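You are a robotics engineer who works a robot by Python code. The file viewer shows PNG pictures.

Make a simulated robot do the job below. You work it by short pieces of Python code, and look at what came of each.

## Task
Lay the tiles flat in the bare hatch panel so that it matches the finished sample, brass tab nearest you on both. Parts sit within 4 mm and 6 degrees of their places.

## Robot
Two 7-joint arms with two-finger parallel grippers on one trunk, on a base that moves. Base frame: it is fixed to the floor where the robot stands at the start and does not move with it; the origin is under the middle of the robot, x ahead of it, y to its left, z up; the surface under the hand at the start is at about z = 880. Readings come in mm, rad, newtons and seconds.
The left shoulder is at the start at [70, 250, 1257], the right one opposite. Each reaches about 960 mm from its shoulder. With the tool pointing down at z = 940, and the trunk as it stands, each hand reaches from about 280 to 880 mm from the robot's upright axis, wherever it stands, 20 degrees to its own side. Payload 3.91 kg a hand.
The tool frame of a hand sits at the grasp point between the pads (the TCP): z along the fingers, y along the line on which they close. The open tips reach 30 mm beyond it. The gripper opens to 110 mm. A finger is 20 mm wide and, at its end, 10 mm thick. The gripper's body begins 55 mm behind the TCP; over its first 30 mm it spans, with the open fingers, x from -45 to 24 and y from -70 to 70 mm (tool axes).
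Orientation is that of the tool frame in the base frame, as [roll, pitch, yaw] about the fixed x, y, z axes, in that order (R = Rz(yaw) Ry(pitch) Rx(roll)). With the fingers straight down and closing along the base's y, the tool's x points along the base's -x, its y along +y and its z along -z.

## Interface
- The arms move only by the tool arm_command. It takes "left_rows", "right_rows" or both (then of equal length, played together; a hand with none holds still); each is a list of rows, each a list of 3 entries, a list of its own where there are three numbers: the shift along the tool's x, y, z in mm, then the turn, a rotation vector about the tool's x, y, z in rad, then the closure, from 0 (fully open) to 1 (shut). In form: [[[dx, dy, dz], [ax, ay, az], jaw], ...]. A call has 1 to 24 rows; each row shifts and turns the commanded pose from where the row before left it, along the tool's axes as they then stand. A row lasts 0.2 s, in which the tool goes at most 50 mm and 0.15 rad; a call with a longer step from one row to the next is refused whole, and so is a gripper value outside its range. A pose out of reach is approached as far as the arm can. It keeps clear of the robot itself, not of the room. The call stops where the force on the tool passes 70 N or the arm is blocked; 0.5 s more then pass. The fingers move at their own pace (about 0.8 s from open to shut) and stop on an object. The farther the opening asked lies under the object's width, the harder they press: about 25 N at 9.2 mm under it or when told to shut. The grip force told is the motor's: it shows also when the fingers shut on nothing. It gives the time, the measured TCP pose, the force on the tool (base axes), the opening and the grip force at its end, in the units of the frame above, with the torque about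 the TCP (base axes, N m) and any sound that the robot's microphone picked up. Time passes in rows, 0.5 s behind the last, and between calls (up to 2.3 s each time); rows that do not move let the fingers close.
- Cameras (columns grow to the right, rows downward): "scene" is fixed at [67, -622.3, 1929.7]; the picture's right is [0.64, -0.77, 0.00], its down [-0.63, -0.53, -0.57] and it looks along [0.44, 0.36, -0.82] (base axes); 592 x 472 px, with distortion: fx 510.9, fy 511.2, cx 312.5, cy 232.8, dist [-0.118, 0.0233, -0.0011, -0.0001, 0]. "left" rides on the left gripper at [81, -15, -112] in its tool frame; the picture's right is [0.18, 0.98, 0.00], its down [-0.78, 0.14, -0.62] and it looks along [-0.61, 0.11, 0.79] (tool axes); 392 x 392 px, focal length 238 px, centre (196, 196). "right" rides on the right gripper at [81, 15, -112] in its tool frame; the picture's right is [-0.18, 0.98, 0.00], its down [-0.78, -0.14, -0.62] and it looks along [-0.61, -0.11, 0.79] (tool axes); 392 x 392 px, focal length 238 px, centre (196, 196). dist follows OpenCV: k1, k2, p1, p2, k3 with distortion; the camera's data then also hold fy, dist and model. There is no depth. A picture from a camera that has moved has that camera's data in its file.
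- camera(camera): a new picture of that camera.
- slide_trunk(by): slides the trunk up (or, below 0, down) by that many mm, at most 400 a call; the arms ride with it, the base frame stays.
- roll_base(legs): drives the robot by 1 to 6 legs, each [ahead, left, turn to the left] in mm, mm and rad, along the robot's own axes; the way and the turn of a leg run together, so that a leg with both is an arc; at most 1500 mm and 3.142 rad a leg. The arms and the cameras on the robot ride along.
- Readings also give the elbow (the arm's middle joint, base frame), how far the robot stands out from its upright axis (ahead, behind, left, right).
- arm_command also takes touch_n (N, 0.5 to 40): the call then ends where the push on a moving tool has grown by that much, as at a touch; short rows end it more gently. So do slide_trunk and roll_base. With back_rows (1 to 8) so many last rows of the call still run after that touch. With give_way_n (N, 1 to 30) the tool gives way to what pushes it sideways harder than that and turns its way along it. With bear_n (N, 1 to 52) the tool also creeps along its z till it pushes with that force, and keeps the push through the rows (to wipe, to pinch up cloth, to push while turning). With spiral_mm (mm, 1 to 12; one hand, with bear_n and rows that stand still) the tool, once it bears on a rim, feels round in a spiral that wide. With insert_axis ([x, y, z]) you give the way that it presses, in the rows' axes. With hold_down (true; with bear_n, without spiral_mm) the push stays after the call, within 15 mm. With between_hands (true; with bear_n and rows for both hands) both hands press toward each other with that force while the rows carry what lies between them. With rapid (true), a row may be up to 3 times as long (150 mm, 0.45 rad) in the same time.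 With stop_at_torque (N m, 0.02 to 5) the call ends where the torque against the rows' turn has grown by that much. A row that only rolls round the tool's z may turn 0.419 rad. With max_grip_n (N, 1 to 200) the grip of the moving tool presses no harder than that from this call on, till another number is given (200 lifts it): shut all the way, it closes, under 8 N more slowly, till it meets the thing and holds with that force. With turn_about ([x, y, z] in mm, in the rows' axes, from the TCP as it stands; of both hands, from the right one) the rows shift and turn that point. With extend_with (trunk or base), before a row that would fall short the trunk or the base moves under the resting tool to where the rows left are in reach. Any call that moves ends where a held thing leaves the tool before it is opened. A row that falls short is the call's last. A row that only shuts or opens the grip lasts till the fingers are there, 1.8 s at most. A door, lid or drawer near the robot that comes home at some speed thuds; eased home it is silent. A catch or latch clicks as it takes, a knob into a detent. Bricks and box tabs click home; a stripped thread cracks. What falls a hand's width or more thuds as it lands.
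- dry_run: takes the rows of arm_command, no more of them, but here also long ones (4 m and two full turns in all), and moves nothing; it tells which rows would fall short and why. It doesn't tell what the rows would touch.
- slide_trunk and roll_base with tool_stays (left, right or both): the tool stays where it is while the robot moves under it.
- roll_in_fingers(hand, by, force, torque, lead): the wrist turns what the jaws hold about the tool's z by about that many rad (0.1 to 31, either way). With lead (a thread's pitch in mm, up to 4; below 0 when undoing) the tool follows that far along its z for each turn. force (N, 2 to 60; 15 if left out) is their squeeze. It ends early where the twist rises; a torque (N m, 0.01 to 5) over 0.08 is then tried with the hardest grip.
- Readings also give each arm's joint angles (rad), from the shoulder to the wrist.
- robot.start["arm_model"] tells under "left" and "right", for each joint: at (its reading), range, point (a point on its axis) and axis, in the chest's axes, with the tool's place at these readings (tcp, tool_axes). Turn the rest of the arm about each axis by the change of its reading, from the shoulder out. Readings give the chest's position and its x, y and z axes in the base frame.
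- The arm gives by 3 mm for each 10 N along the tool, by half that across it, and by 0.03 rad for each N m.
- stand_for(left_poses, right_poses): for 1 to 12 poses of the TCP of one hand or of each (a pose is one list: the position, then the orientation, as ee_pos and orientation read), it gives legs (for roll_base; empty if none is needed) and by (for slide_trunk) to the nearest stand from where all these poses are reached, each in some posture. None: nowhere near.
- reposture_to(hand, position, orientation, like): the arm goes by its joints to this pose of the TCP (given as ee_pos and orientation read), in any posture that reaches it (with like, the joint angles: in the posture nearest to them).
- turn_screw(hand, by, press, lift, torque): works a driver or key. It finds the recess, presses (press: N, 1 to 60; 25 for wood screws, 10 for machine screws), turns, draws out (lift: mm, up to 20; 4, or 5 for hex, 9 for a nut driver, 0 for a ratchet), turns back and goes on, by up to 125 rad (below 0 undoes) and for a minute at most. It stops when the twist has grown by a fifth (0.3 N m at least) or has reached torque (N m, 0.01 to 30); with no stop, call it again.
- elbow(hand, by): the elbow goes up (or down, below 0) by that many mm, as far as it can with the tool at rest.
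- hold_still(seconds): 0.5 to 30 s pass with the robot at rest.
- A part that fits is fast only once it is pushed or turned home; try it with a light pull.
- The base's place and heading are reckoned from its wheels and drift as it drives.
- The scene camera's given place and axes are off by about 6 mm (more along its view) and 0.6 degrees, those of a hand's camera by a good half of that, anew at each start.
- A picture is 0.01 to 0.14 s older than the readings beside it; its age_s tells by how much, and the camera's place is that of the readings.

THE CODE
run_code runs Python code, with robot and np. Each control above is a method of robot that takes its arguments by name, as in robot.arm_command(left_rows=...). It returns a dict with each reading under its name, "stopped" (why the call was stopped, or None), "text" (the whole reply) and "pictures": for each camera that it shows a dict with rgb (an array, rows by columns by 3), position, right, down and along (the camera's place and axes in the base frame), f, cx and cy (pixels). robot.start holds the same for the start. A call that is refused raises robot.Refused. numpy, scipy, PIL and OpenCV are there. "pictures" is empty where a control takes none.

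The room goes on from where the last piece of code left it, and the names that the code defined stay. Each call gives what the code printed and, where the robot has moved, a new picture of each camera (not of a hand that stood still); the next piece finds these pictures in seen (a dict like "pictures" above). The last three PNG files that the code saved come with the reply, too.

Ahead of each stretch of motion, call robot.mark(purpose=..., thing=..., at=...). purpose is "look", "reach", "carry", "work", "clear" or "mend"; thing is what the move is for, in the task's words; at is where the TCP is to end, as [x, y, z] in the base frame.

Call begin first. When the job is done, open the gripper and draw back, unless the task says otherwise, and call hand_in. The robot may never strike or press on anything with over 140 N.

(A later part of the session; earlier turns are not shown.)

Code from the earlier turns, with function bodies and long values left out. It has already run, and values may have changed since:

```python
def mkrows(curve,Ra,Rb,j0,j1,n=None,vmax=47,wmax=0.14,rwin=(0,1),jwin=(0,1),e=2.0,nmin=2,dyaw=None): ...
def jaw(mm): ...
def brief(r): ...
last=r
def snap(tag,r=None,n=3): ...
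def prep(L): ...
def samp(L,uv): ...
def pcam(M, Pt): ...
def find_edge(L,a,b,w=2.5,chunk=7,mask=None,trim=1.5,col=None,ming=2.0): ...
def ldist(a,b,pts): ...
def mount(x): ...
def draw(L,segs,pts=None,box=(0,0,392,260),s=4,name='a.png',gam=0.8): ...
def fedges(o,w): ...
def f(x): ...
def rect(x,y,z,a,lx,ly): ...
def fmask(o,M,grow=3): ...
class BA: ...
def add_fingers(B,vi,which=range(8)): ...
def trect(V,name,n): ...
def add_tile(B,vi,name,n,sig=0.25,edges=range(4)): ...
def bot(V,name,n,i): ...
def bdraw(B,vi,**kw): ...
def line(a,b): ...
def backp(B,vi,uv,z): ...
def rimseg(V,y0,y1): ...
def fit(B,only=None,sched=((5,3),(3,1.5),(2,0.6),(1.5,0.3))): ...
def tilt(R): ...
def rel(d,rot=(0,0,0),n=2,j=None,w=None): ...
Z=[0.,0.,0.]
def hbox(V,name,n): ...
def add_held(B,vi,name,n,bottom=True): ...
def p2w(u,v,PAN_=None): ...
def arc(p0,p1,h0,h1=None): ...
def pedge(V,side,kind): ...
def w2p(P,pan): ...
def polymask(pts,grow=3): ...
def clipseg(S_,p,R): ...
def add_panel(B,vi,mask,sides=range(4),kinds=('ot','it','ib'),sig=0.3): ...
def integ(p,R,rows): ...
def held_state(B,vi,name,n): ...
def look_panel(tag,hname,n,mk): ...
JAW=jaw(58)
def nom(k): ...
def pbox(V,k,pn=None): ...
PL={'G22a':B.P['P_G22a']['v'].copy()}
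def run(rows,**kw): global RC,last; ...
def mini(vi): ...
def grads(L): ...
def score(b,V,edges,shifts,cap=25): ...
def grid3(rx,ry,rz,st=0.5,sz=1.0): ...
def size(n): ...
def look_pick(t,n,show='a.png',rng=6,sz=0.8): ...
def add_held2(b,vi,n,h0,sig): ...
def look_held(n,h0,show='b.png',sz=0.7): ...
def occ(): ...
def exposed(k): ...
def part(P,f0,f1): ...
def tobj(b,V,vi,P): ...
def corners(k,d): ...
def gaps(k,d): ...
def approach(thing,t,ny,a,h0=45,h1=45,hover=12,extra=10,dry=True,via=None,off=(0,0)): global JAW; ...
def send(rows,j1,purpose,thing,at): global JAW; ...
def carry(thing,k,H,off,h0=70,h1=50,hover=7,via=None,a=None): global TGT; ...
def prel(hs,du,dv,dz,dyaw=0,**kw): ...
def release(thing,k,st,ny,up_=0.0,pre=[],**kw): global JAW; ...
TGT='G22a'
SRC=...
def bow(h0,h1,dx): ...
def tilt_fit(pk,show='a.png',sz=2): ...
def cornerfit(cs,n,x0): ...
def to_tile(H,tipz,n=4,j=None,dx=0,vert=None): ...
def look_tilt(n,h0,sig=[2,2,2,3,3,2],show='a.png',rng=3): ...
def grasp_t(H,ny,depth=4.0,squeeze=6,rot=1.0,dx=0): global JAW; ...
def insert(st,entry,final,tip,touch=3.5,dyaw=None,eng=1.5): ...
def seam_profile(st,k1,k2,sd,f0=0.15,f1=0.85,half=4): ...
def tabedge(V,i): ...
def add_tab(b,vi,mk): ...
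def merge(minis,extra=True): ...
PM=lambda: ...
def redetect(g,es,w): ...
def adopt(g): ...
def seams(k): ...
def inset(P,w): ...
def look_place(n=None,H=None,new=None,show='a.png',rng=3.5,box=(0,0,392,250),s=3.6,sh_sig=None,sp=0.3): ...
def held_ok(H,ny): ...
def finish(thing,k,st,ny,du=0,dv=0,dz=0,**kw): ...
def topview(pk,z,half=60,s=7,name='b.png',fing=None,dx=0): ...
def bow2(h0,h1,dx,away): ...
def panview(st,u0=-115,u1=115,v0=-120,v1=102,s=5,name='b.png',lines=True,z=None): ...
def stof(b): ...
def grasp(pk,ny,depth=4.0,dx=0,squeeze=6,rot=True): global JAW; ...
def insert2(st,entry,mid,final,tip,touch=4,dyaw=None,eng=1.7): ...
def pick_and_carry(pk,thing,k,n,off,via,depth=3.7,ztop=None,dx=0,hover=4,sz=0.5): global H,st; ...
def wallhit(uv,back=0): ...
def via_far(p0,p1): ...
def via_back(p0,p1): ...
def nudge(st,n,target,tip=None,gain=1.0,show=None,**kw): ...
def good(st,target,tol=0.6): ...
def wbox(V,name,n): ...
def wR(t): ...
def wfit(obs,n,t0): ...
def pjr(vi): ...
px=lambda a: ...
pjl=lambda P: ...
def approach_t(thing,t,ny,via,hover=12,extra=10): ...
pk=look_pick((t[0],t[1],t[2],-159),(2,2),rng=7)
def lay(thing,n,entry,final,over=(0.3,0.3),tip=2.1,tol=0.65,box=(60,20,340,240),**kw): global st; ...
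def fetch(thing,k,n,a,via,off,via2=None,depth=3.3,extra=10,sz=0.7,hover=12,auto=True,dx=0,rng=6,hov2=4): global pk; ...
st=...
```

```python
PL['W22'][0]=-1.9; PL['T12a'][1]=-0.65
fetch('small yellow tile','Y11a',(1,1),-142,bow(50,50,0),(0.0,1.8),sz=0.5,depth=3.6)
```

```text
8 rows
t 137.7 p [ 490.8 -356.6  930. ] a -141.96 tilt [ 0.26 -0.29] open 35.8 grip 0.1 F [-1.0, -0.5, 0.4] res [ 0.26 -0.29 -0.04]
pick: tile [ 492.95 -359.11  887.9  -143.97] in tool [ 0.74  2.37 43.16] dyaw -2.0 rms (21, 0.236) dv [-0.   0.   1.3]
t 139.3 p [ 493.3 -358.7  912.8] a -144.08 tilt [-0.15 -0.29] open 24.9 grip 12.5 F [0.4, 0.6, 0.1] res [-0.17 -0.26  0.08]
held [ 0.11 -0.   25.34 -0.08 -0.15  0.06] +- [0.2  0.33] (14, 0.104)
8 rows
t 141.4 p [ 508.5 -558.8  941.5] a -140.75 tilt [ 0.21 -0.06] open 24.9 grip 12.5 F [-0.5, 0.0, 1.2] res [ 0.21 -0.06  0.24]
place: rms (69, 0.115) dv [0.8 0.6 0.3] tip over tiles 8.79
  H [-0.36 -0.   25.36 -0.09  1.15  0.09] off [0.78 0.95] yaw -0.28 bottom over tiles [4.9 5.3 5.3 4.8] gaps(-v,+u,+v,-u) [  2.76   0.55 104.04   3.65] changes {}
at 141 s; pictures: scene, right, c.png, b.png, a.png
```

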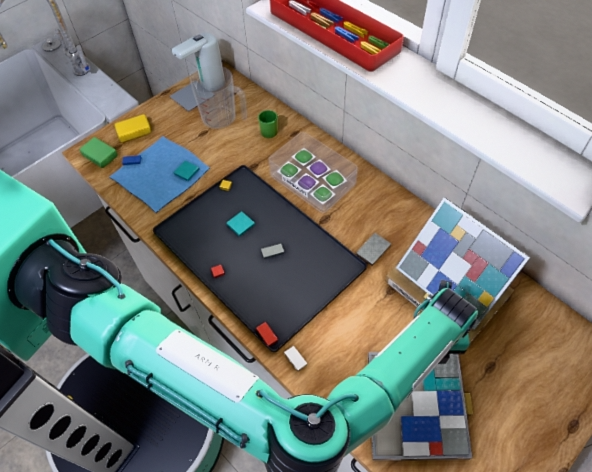

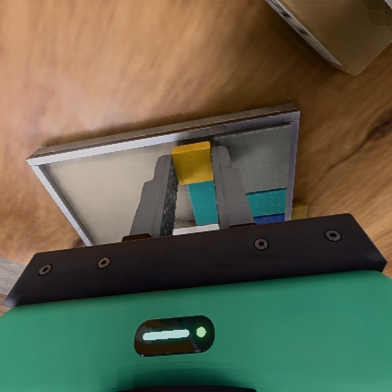

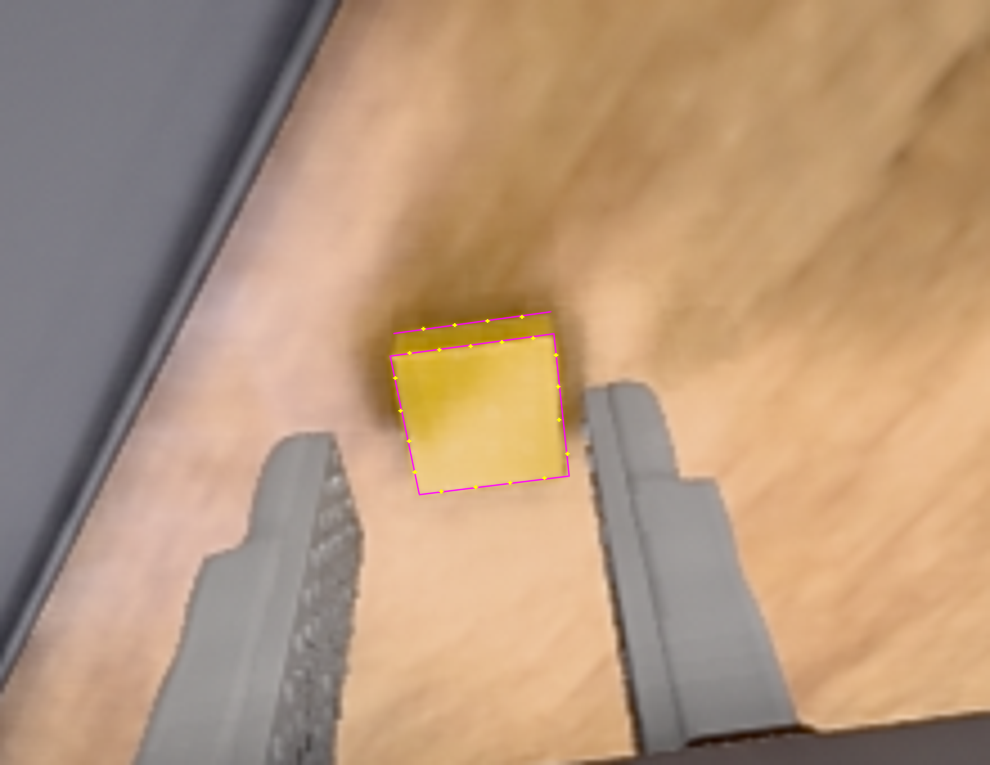

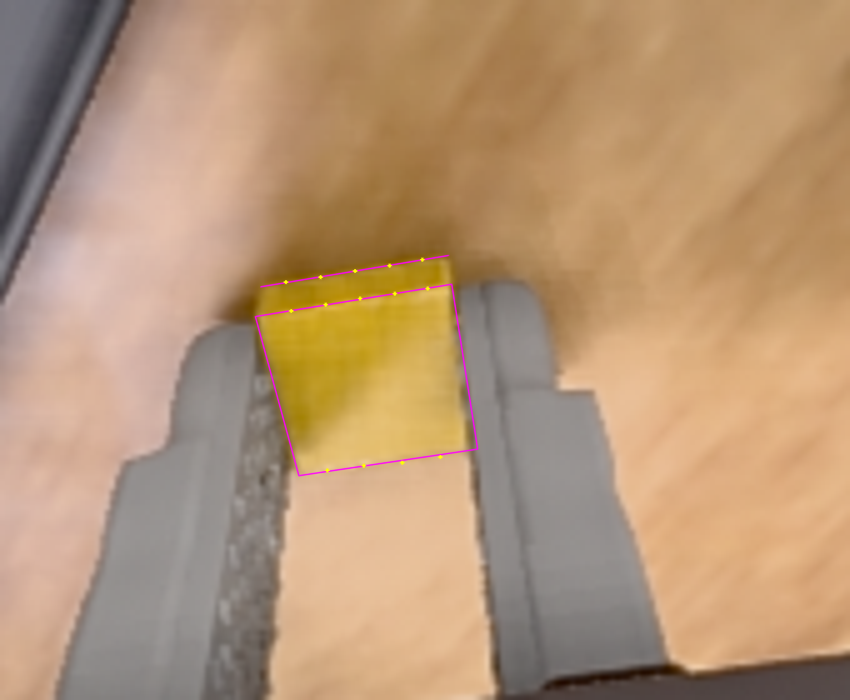

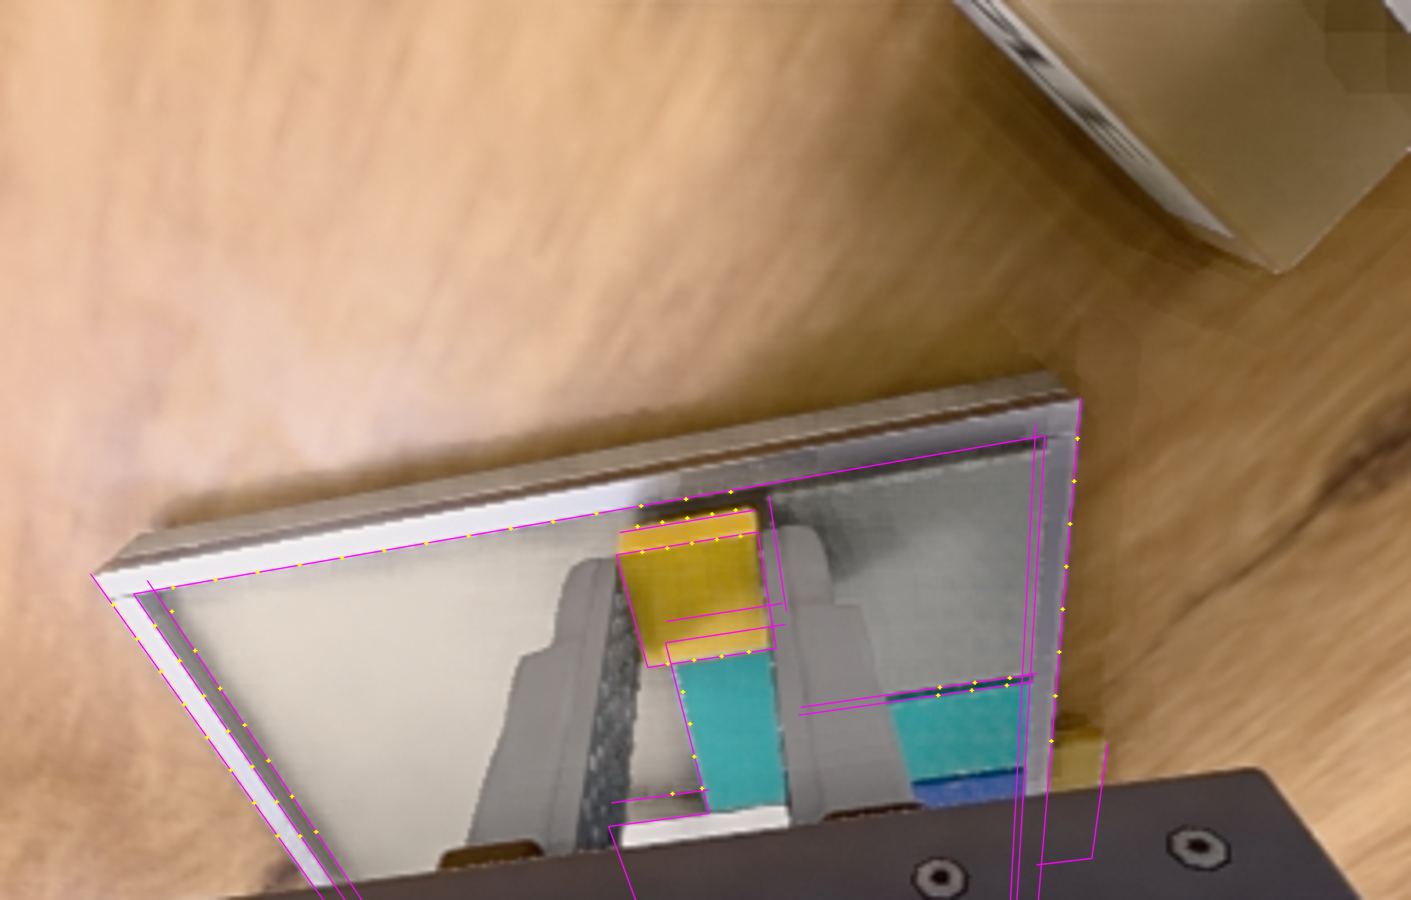

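```python
lay('small yellow tile',(1,1),(-0.5,0.3),(-0.6,-1.2),over=(0.0,0.2),tip=1.9,tol=0.7,box=(60,60,340,240))
```

```text
t 142.9 p [ 508.6 -562.6  933.5] a -140.75 tilt [ 0.21 -0.06] open 24.9 grip 12.4 F [-0.7, 1.2, 0.4] res [ 0.19 -0.05  0.22]
place: rms (68, 0.134) dv [0.7 1.  0.9] tip over tiles 1.58
  H [-0.5  -0.   25.39 -0.09  2.2   0.09] off [-0.79 -1.57] yaw -0.32 bottom over tiles [-2.6 -1.7 -1.7 -2.6] gaps(-v,+u,+v,-u) [  0.23   2.11 106.54   2.08] changes {'T21': [-0.0, -0.5, -0.1]}
t 143.7 p [ 508.3 -562.4  933.4] a -140.7 tilt [-0.21 -0.  ] open 31.8 grip 0.1 F [0.6, 0.5, 0.3] res [-0.24  0.01  0.15]
place: rms (56, 0.14) dv [ 1.3  0.9 -0.1] tip over tiles 1.54
  laid Y11a [-0.12 -1.28 -0.41] gaps [  0.5    1.42 106.24   2.75] changes {'T21': [-0.0, -0.6, -0.1], 'Y11a': [0.7, 0.3, -0.1]}
at 144 s; pictures: scene, right, a.png
```

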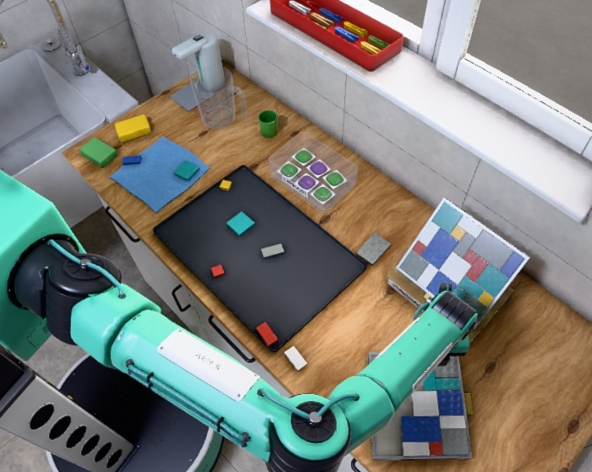

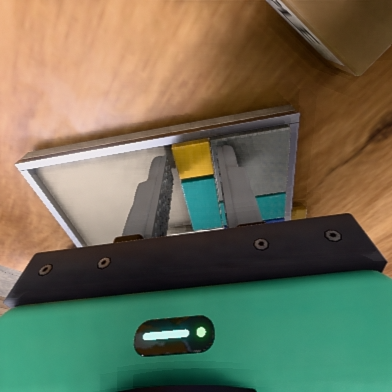

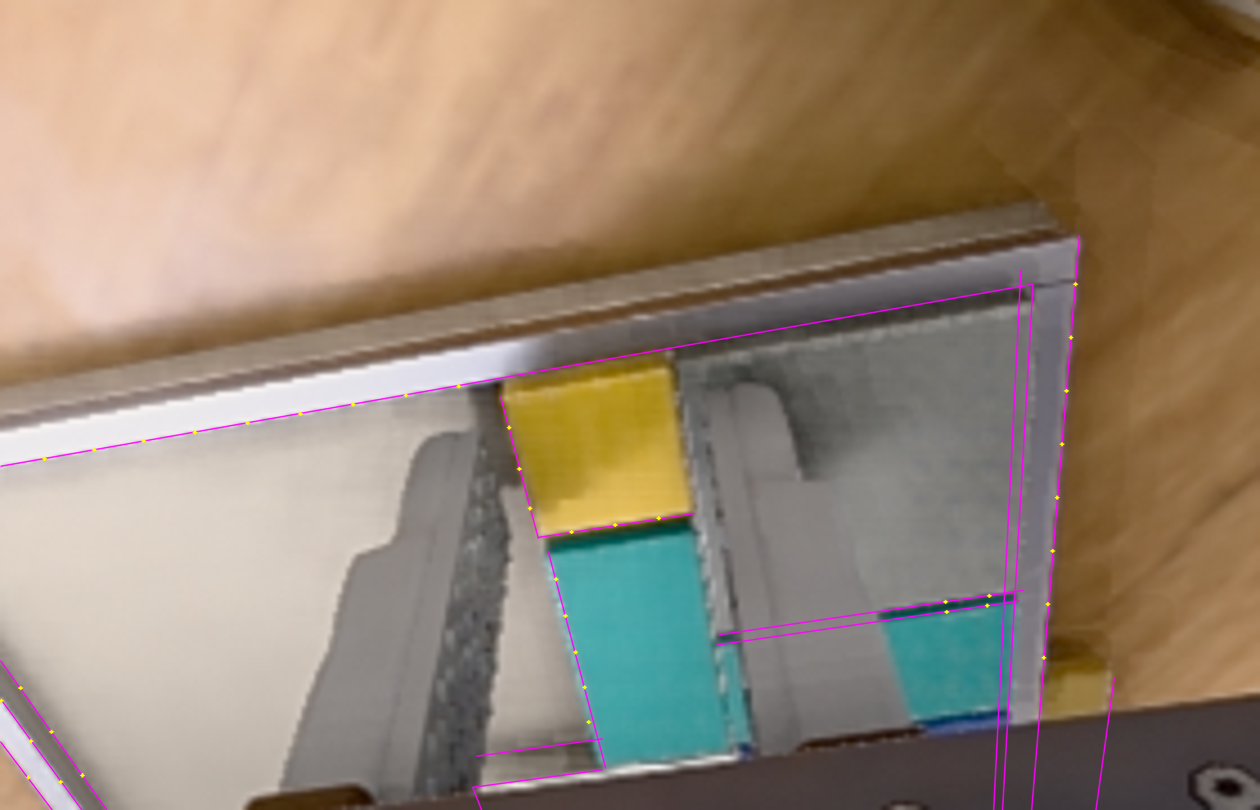

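```python
PL['T21'][1]=-1.3
SRC['T22b'],SRC['T22a']=SRC['T22a'],SRC['T22b']
fetch('teal square tile','T22b',(2,2),-94.8,bow(55,55,0),(0.8,1.3),via2=bow(55,55,60))
```

```text
15 rows
t 147.7 p [512.2   0.3 932.9] a -95.14 tilt [-0.15 -0.11] open 61.7 grip 0.0 F [-1.0, -1.0, -0.2] res [-0.15 -0.12  0.34]
pick: tile [514.65  -0.69 891.73 -94.88] in tool [-0.79  1.06 41.08] dyaw 0.25 rms (48, 0.15) dv [-0.   0.  -0.6]
t 149.5 p [515.1  -1.3 918.5] a -94.63 tilt [ 0.09 -0.23] open 50.8 grip 12.8 F [1.0, 0.5, 0.0] res [ 0.1  -0.22  0.05]
held [ 0.31 -0.06 26.23  0.08  0.35  0.16] +- [0.17 0.3 ] (39, 0.076)
16 rows
t 153.7 p [ 320.7 -597.4  942.3] a -140.7 tilt [-0.32 -0.46] open 50.8 grip 12.1 F [-0.3, 0.5, -0.4] res [-0.32 -0.46  0.18]
place: rms (138, 0.234) dv [-0.1  0.7 -0.4] tip over tiles 9.02
  H [ 0.52  0.15 26.13  0.05  0.05  0.21] off [0.56 1.2 ] yaw -0.51 bottom over tiles [4.6 4.2 4.4 4.8] gaps(-v,+u,+v,-u) [  2.43 156.6   -0.39   1.72] changes {'W22': [-0.3, 0.1, -0.0]}
at 154 s; pictures: scene, right, c.png, b.png, a.png
```

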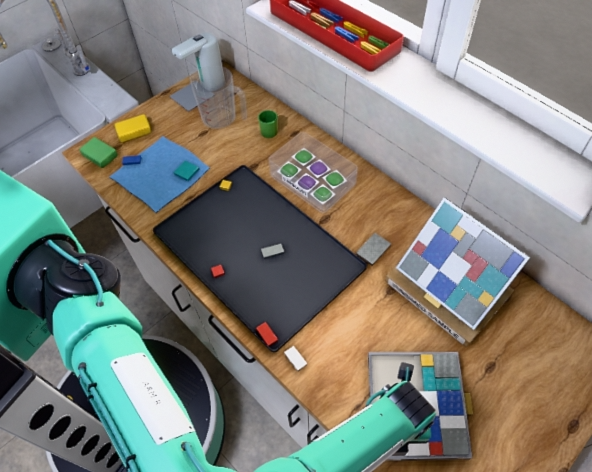

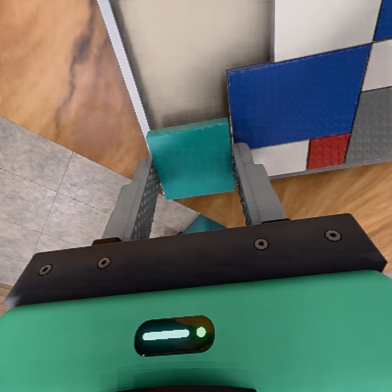

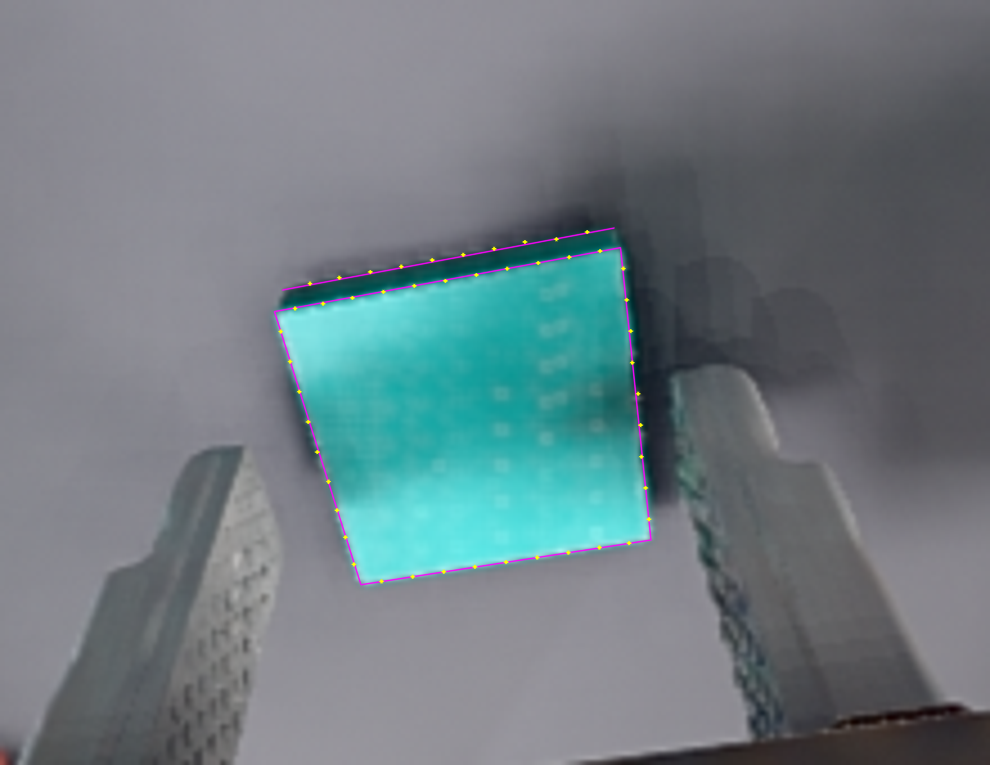

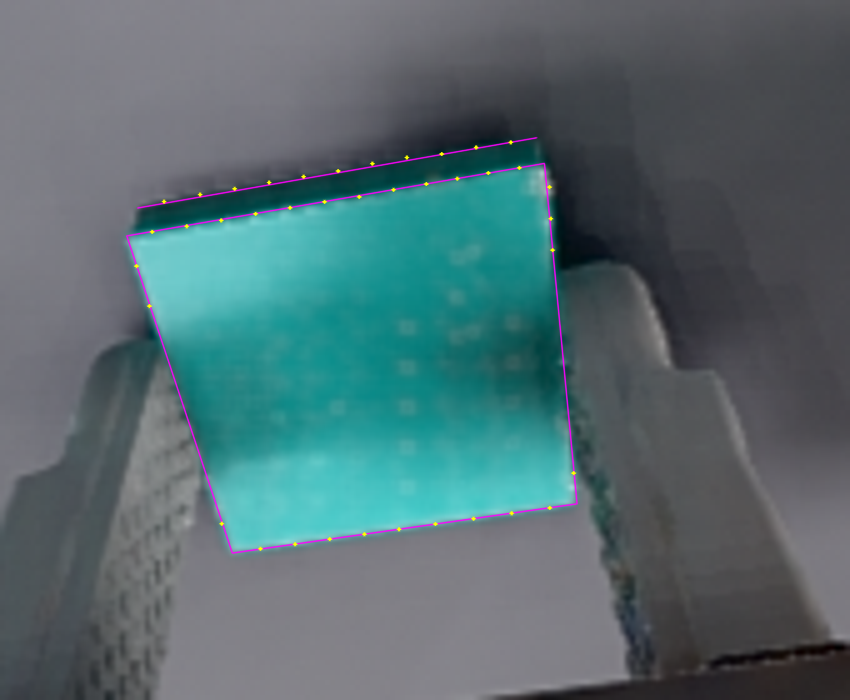

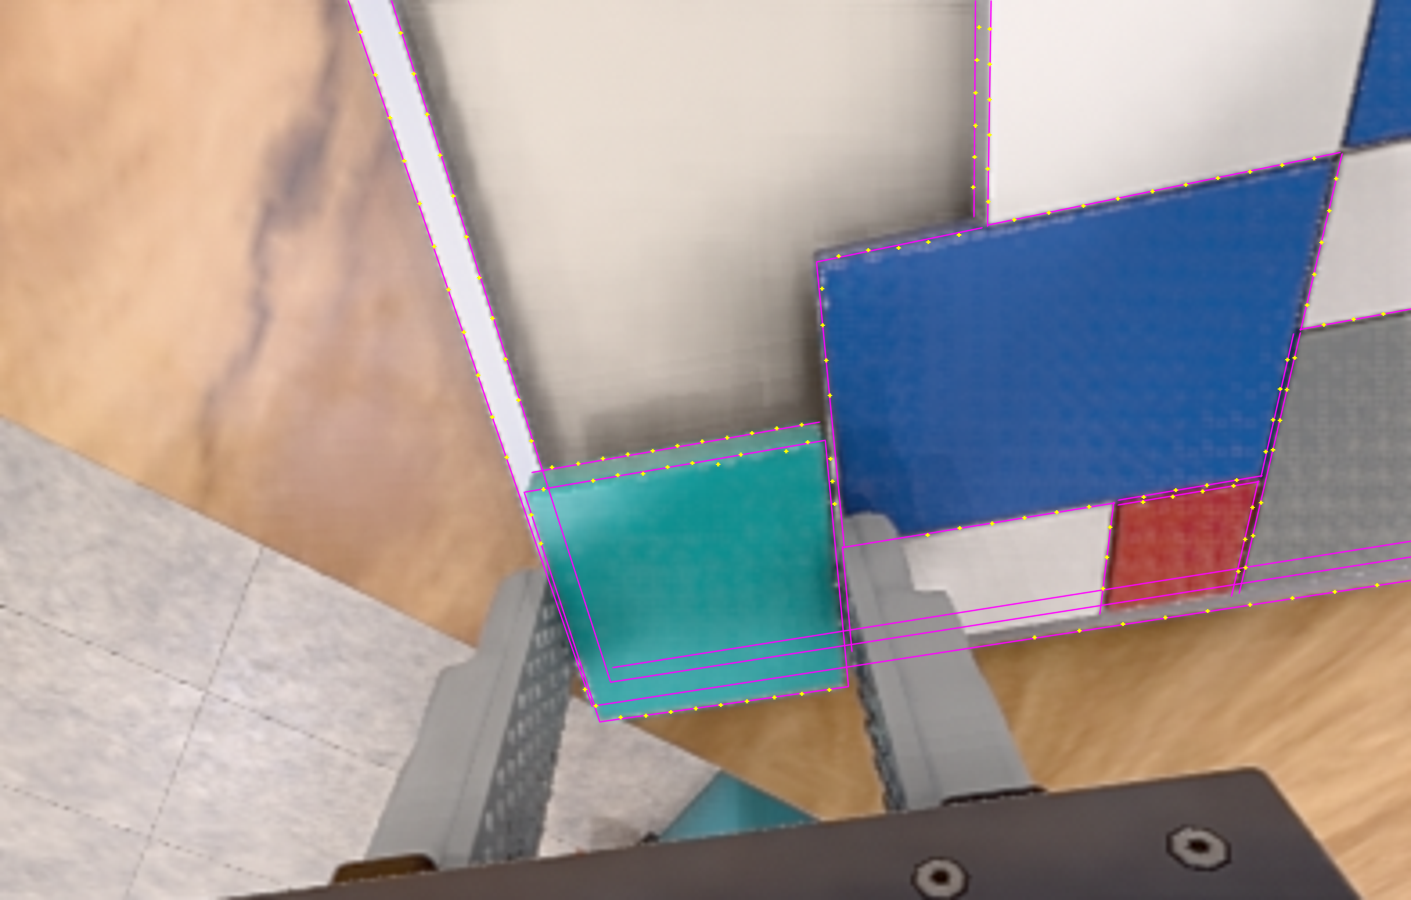

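```python
import inspect
st=look_place((2,2),st['H'],show='a.png',box=(0,0,392,300),s=3)
```

```text
place: rms (140, 0.189) dv [-0.2  0.6 -0.4] tip over tiles 9.03
  H [ 0.65  0.31 25.98  0.05 -0.01  0.24] off [0.62 1.02] yaw -0.52 bottom over tiles [4.8 4.4 4.6 5. ] gaps(-v,+u,+v,-u) [  2.23 156.53  -0.22   1.77] changes {}
at 154 s; pictures: a.png
```

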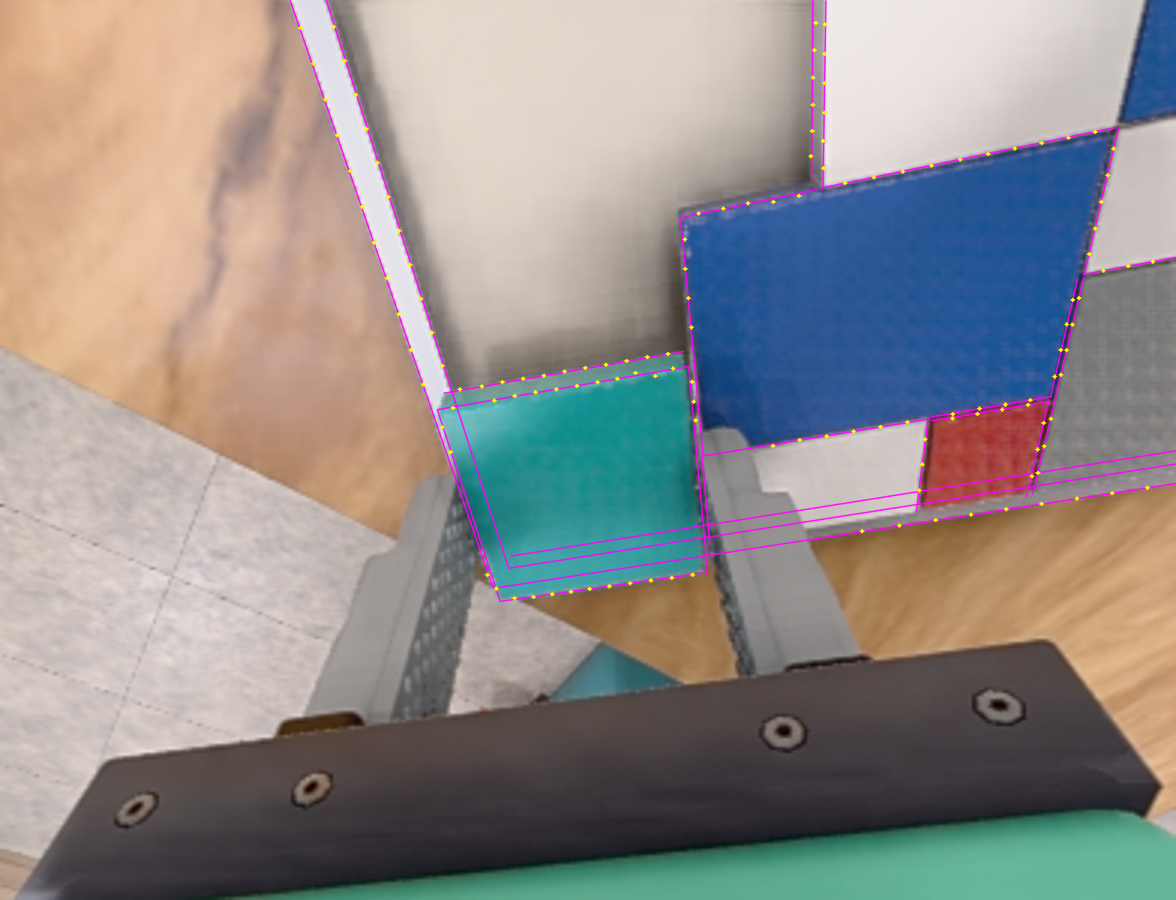

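```python
robot.mark(purpose='carry',thing='teal square tile',at=[320.3,-599.0,935.5])
lay('teal square tile',(2,2),(0.3,0.6),(-0.6,-0.45),over=(0.2,0.4),tol=0.6,box=(100,60,340,240))
```

```text
t 154.9 p [ 321.2 -597.2  933.6] a -140.18 tilt [-0.15 -0.06] open 50.8 grip 12.3 F [-0.1, 0.5, -0.4] res [-0.12 -0.02  0.18]
place: rms (140, 0.187) dv [-0.4 -0.1  0.7] tip over tiles 1.71
  H [ 0.71  0.29 25.81  0.12 -0.01  0.26] off [ 0.13 -0.64] yaw -0.06 bottom over tiles [-2.5 -2.5 -2.4 -2.4] gaps(-v,+u,+v,-u) [  0.44 157.23   1.65   1.48] changes {}
t 155.5 p [ 321.1 -597.7  933.5] a -140.18 tilt [-0.15 -0.06] open 50.8 grip 12.6 F [0.2, -0.4, -0.6] res [-0.11 -0.02  0.16]
place: rms (151, 0.174) dv [-0.4 -0.   0.7] tip over tiles 1.66
  H [ 0.8   0.31 25.62  0.21  0.12  0.3 ] off [-0.12 -0.93] yaw -0.07 bottom over tiles [-2.4 -2.3 -2.2 -2.3] gaps(-v,+u,+v,-u) [  0.2  157.48   1.94   1.23] changes {}
t 156.5 p [ 320.1 -597.7  935.5] a -139.95 tilt [-0.15  0.06] open 57.6 grip 0.1 F [-1.1, 0.1, 0.2] res [-0.1   0.1  -0.08]
place: rms (127, 0.144) dv [-0.1  0.5 -0.1] tip over tiles 2.92
  laid T22b [-0.8  -1.75  0.09] gaps [ -0.64 158.14   2.75   0.54] changes {'T22b': [-0.7, -0.8, 0.2]}
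at 157 s; pictures: scene, right, a.png
```

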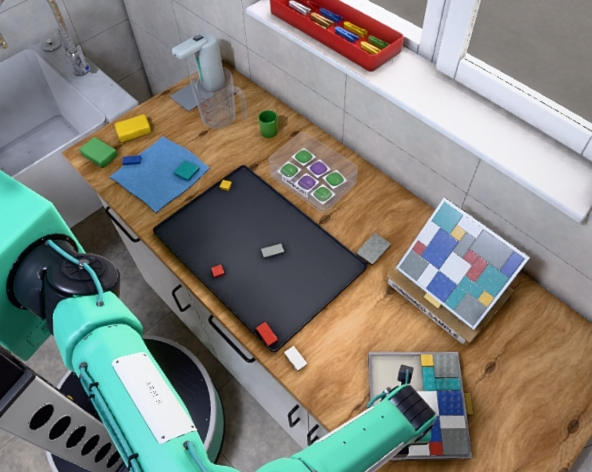

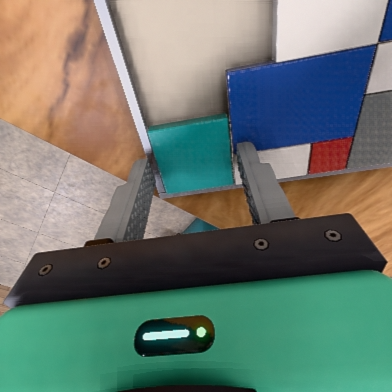

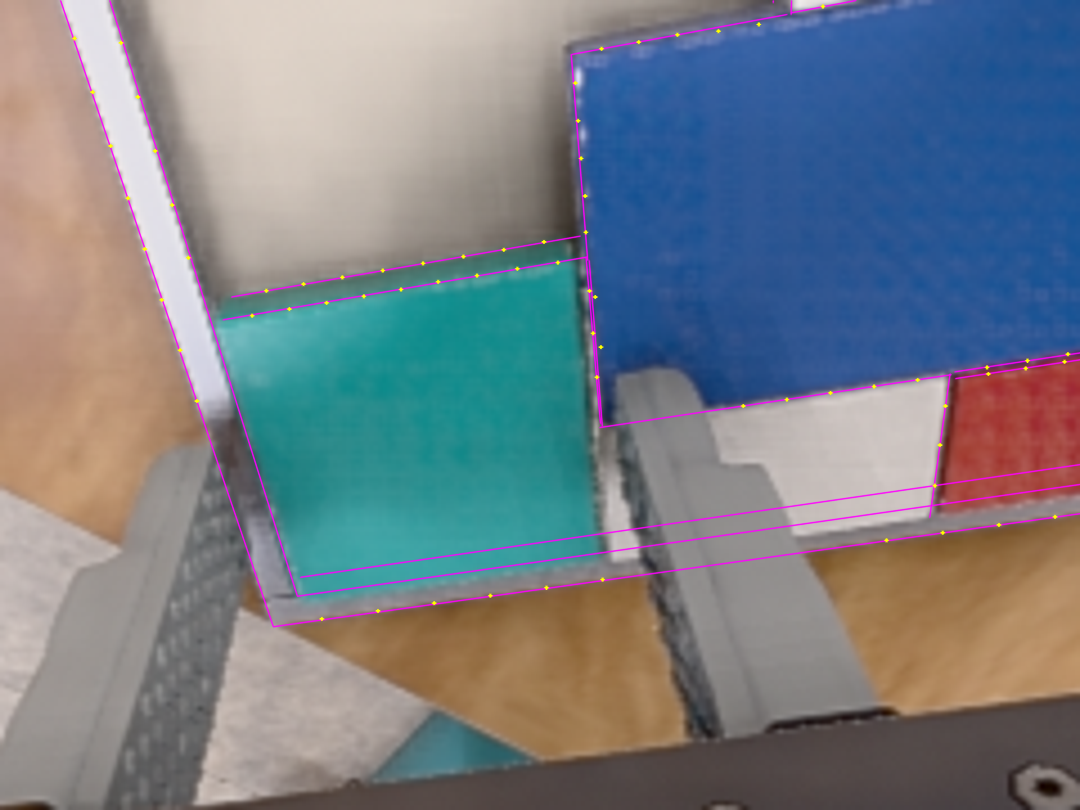

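```python
PL['T22b'][1]=-1.0
print(SRC)
from PIL import Image
im=Image.fromarray(seen['scene']['rgb']); im.crop((190,150,290,220)).resize((1200,840),Image.BICUBIC).save('a.png')
```

```text
{'W12a': (392, 231, 889.5, -13), 'W12b': (772, 108, 888.4, 25), 'W21': (336, -340, 888.4, 79), 'B22': (367, -183, 891.3, 0), 'T12a': (406, -325, 888.4, 11), 'G22b': (581.5, -272, 891.3, -4), 'R11a': (406.7, -129.5, 891.3, -7.5), 'R11b': (379.6, -56.9, 891.3, -26), 'B23': (376, 311, 889.5, 80), 'W22': (705, -200, 888.4, 21), 'T21': (570.2, -153.2, 891.3, 94.6), 'Y11a': (492, -358, 888.4, 38), 'Y11b': (574, 118, 891.3, 22), 'R12': (337, -255, 891.3, 76), 'T22a': (541, 241, 889.5, 9), 'T22b': (514.3, -0.1, 891.3, -4.8), 'G12': (506, -118.5, 891.3, -31.7), 'G32': (671, -302, 888.4, 0), 'B12': (467, 392, 889.5, -50)}
at 157 s; pictures: a.png
```

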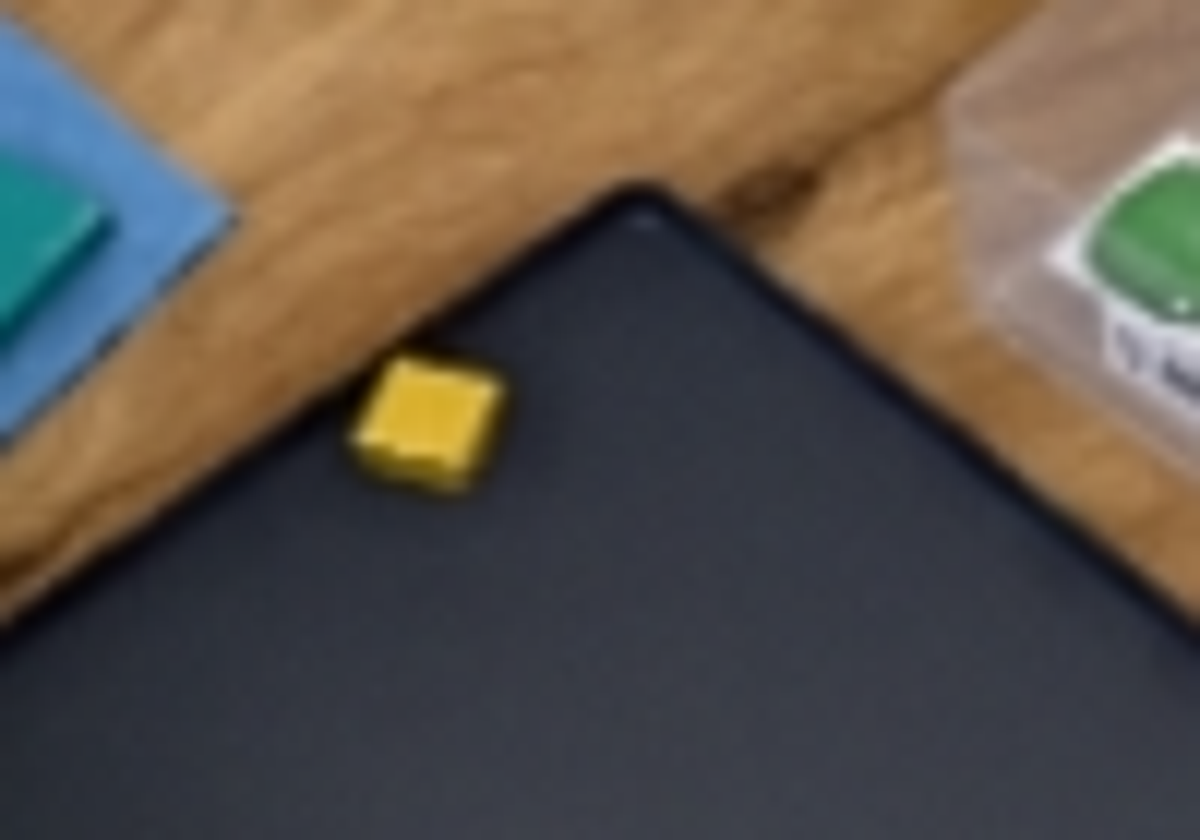

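```python
SRC['Y11b']=(577,117,891.3,22)
approach('small yellow tile',SRC['Y11b'],1,-68,via=bow(55,55,90),extra=9,hover=12,off=(0.4,-1))
pk=look_pick((577,117,891.3,-68),(1,1),sz=0.5,rng=8,show='c.png')
topview(pk,890.7,half=45,s=10,fing=last['right_opening'],dx=2)
```

```text
19 rows
t 161.5 p [578.5 115.  933.4] a -67.7 tilt [ 0.09 -0.17] open 34.9 grip 0.1 F [-1.0, -0.1, 0.0] res [ 0.09 -0.17 -0.3 ]
pick: tile [578.93 117.96 891.61 -64.13] in tool [ 2.87  1.57 41.35] dyaw 3.6 rms (21, 0.141) dv [-0.  -0.  -0.8]
at 162 s; pictures: scene, right, c.png, b.png
```

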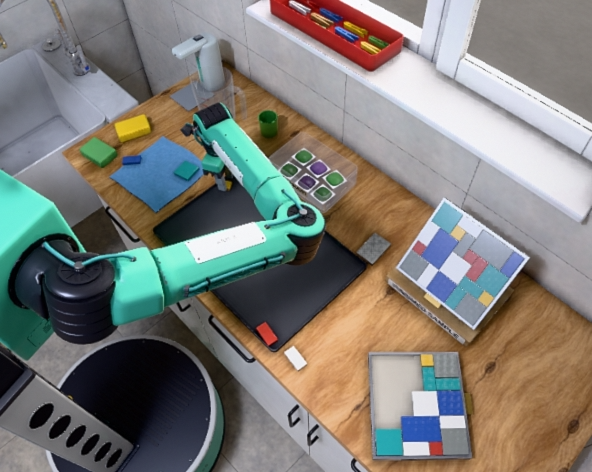

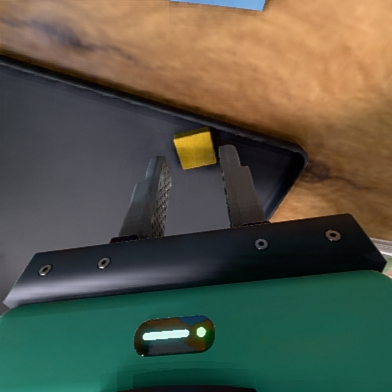

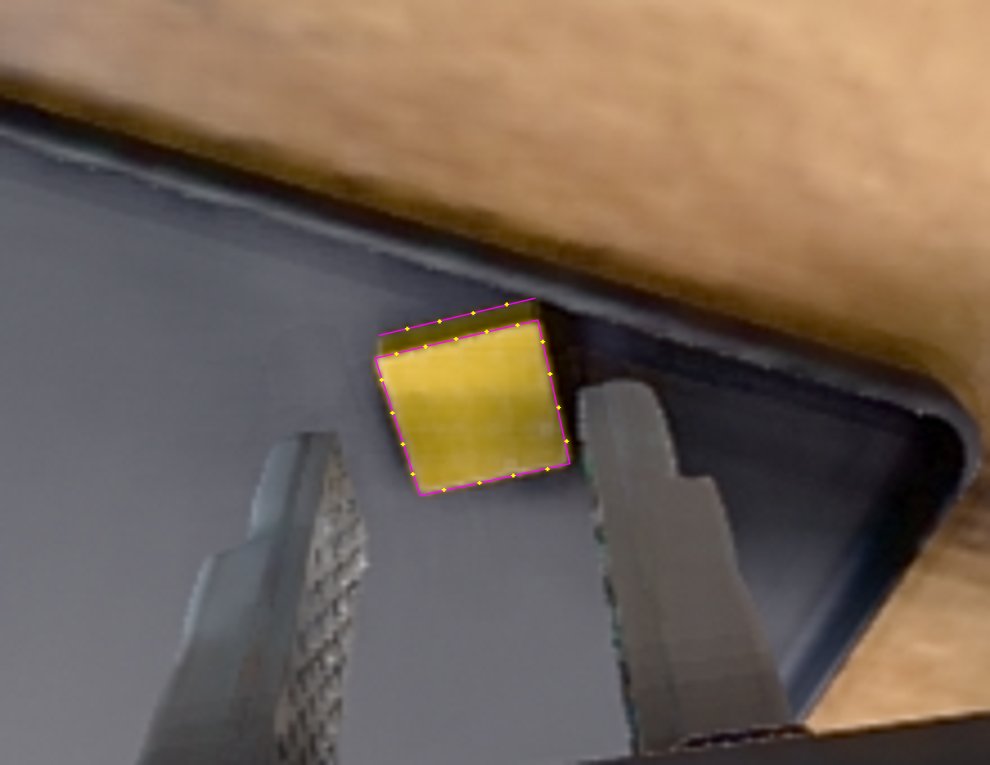

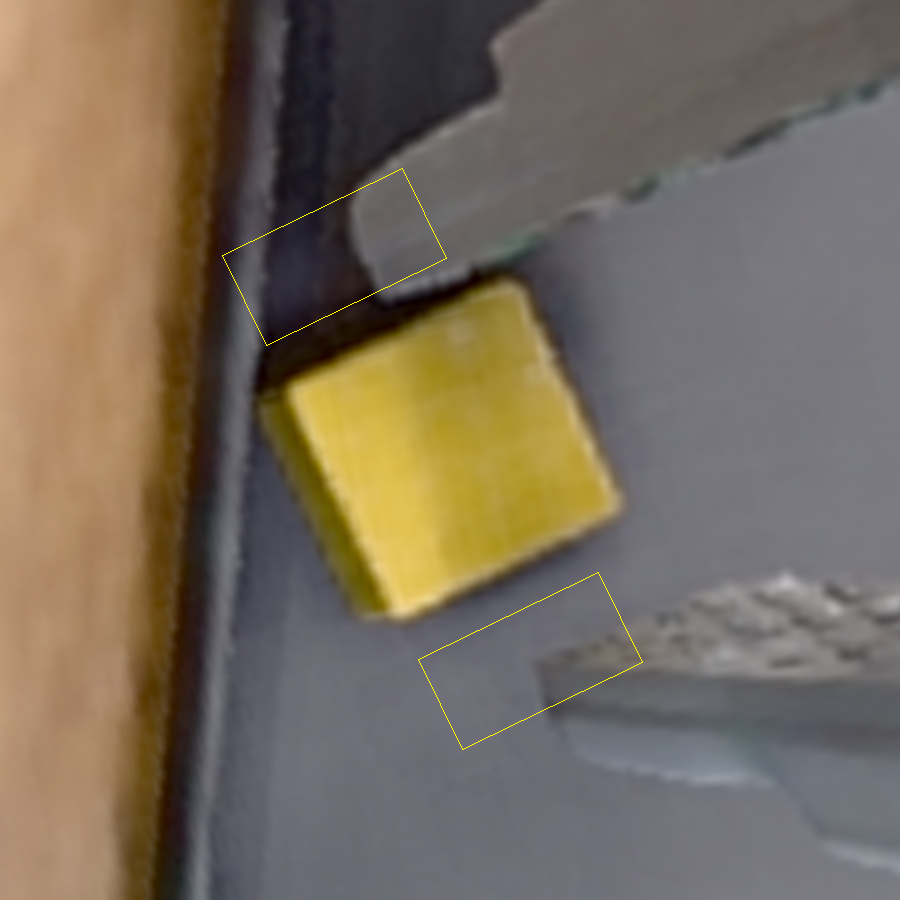

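```python
pk['rel']=pk['rel']+[0,-1.8,0]
pick_and_carry(pk,'small yellow tile','Y11b',(1,1),(0.8,1.5),bow(55,55,90),depth=3.5,ztop=891.4,dx=-4,hover=4,sz=0.35)
```

```text
t 163.3 p [576.9 114.8 917. ] a -64.38 tilt [-0.44 -0.23] open 24.8 grip 12.6 F [1.4, 0.7, 1.5] res [-0.44 -0.22  0.  ]
held [ 3.24 -0.15 25.96  0.03  0.33 -0.09] +- [0.19 0.33] (15, 0.159)
18 rows
t 167.9 p [ 360.  -583.6  940.8] a -140.18 tilt [-0.03  0.17] open 24.8 grip 12.8 F [-0.4, 0.1, 0.5] res [-0.03  0.17 -0.33]
place: rms (147, 0.21) dv [0.7 0.3 0.5] tip over tiles 8.47
  H [ 3.13 -0.15 26.01  0.04  1.7  -0.09] off [ 3.17 -1.38] yaw 0.49 bottom over tiles [3.7 4.5 4.5 3.7] gaps(-v,+u,+v,-u) [  0.04 128.12  28.32   4.45] changes {}
at 168 s; pictures: scene, right, b.png, a.png
```

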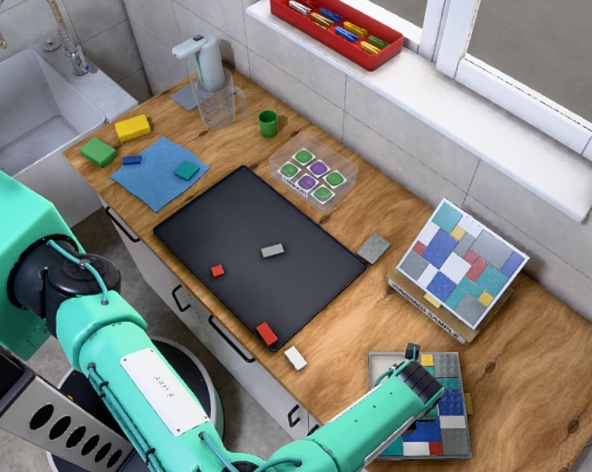

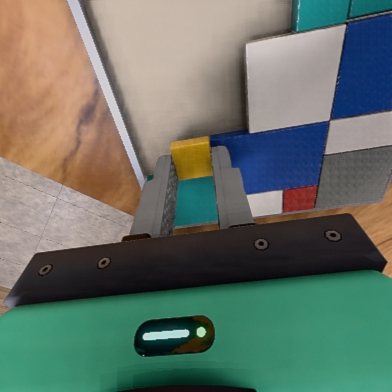

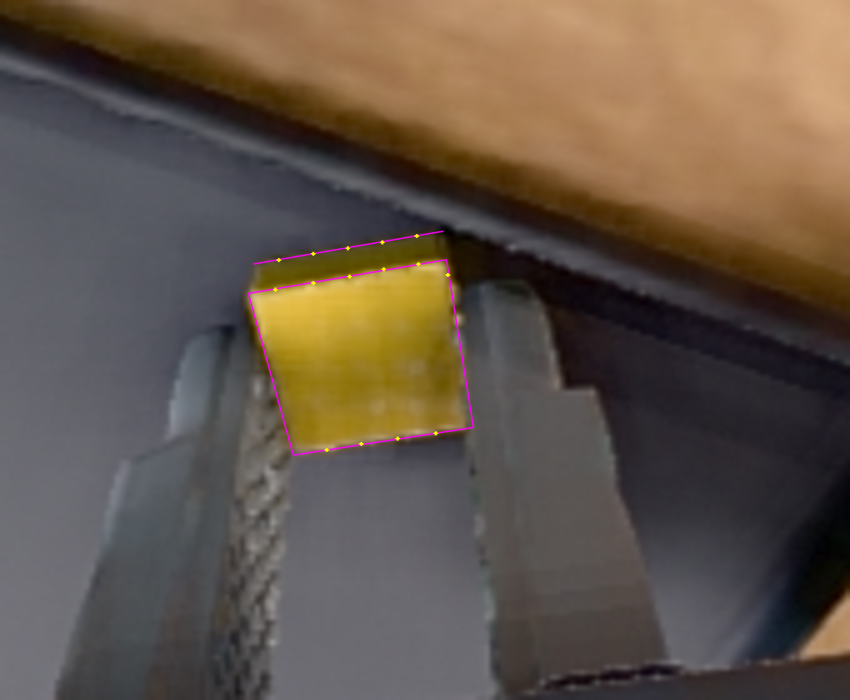

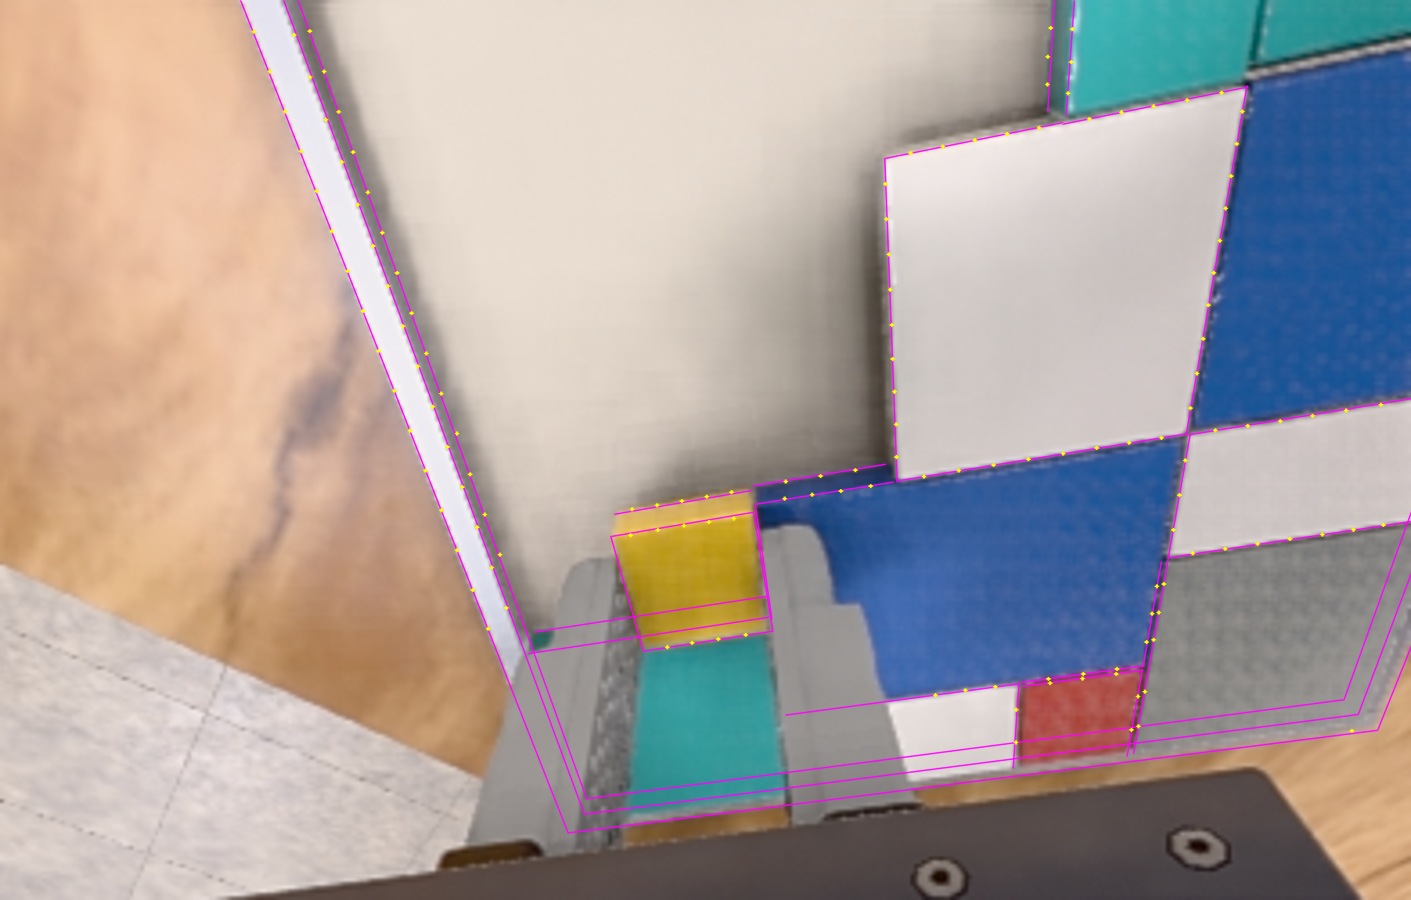

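```python
lay('small yellow tile',(1,1),(0.9,0.6),(-0.9,-1.0),over=(0.2,0.4),tol=0.6,box=(100,80,300,230))
```

```text
t 169.4 p [ 356.8 -586.5  934.8] a -140.81 tilt [-0.03  0.17] open 24.8 grip 12.5 F [-0.1, 0.4, -0.8] res [-0.03  0.16 -0.17]
place: rms (148, 0.172) dv [-1.   0.9 -0.1] tip over tiles 2.53
  H [ 2.97 -0.15 26.05  0.04  2.9  -0.09] off [-1.36 -0.12] yaw -0.30 bottom over tiles [-2.5 -1.2 -1.2 -2.5] gaps(-v,+u,+v,-u) [  1.41 132.69  27.1   -0.07] changes {}
t 170.0 p [ 355.9 -587.5  935.2] a -140.81 tilt [-0.03  0.17] open 24.8 grip 11.8 F [0.1, 0.1, -0.1] res [-0.03  0.15 -0.16]
place: rms (149, 0.151) dv [ 0.2  0.9 -0. ] tip over tiles 2.53
  H [ 2.93 -0.15 26.05  0.03  3.51 -0.08] off [-1.63 -0.95] yaw -0.33 bottom over tiles [-2.7 -1.1 -1.  -2.6] gaps(-v,+u,+v,-u) [  0.56 132.95  27.93  -0.34] changes {}
t 170.6 p [ 356.5 -587.   935.5] a -140.81 tilt [-0.03  0.06] open 31.8 grip 0.1 F [-0.2, -0.2, -0.6] res [-0.03  0.02 -0.14]
place: rms (148, 0.161) dv [ 0.6  1.2 -0.4] tip over tiles 2.58
  laid Y11b [-0.99 -1.14 -0.34] gaps [  0.39 132.31  28.11   0.57] changes {'T22b': [-0.5, 0.0, -0.1], 'Y11b': [0.6, -0.2, -0.0]}
at 171 s; pictures: scene, right, a.png
```

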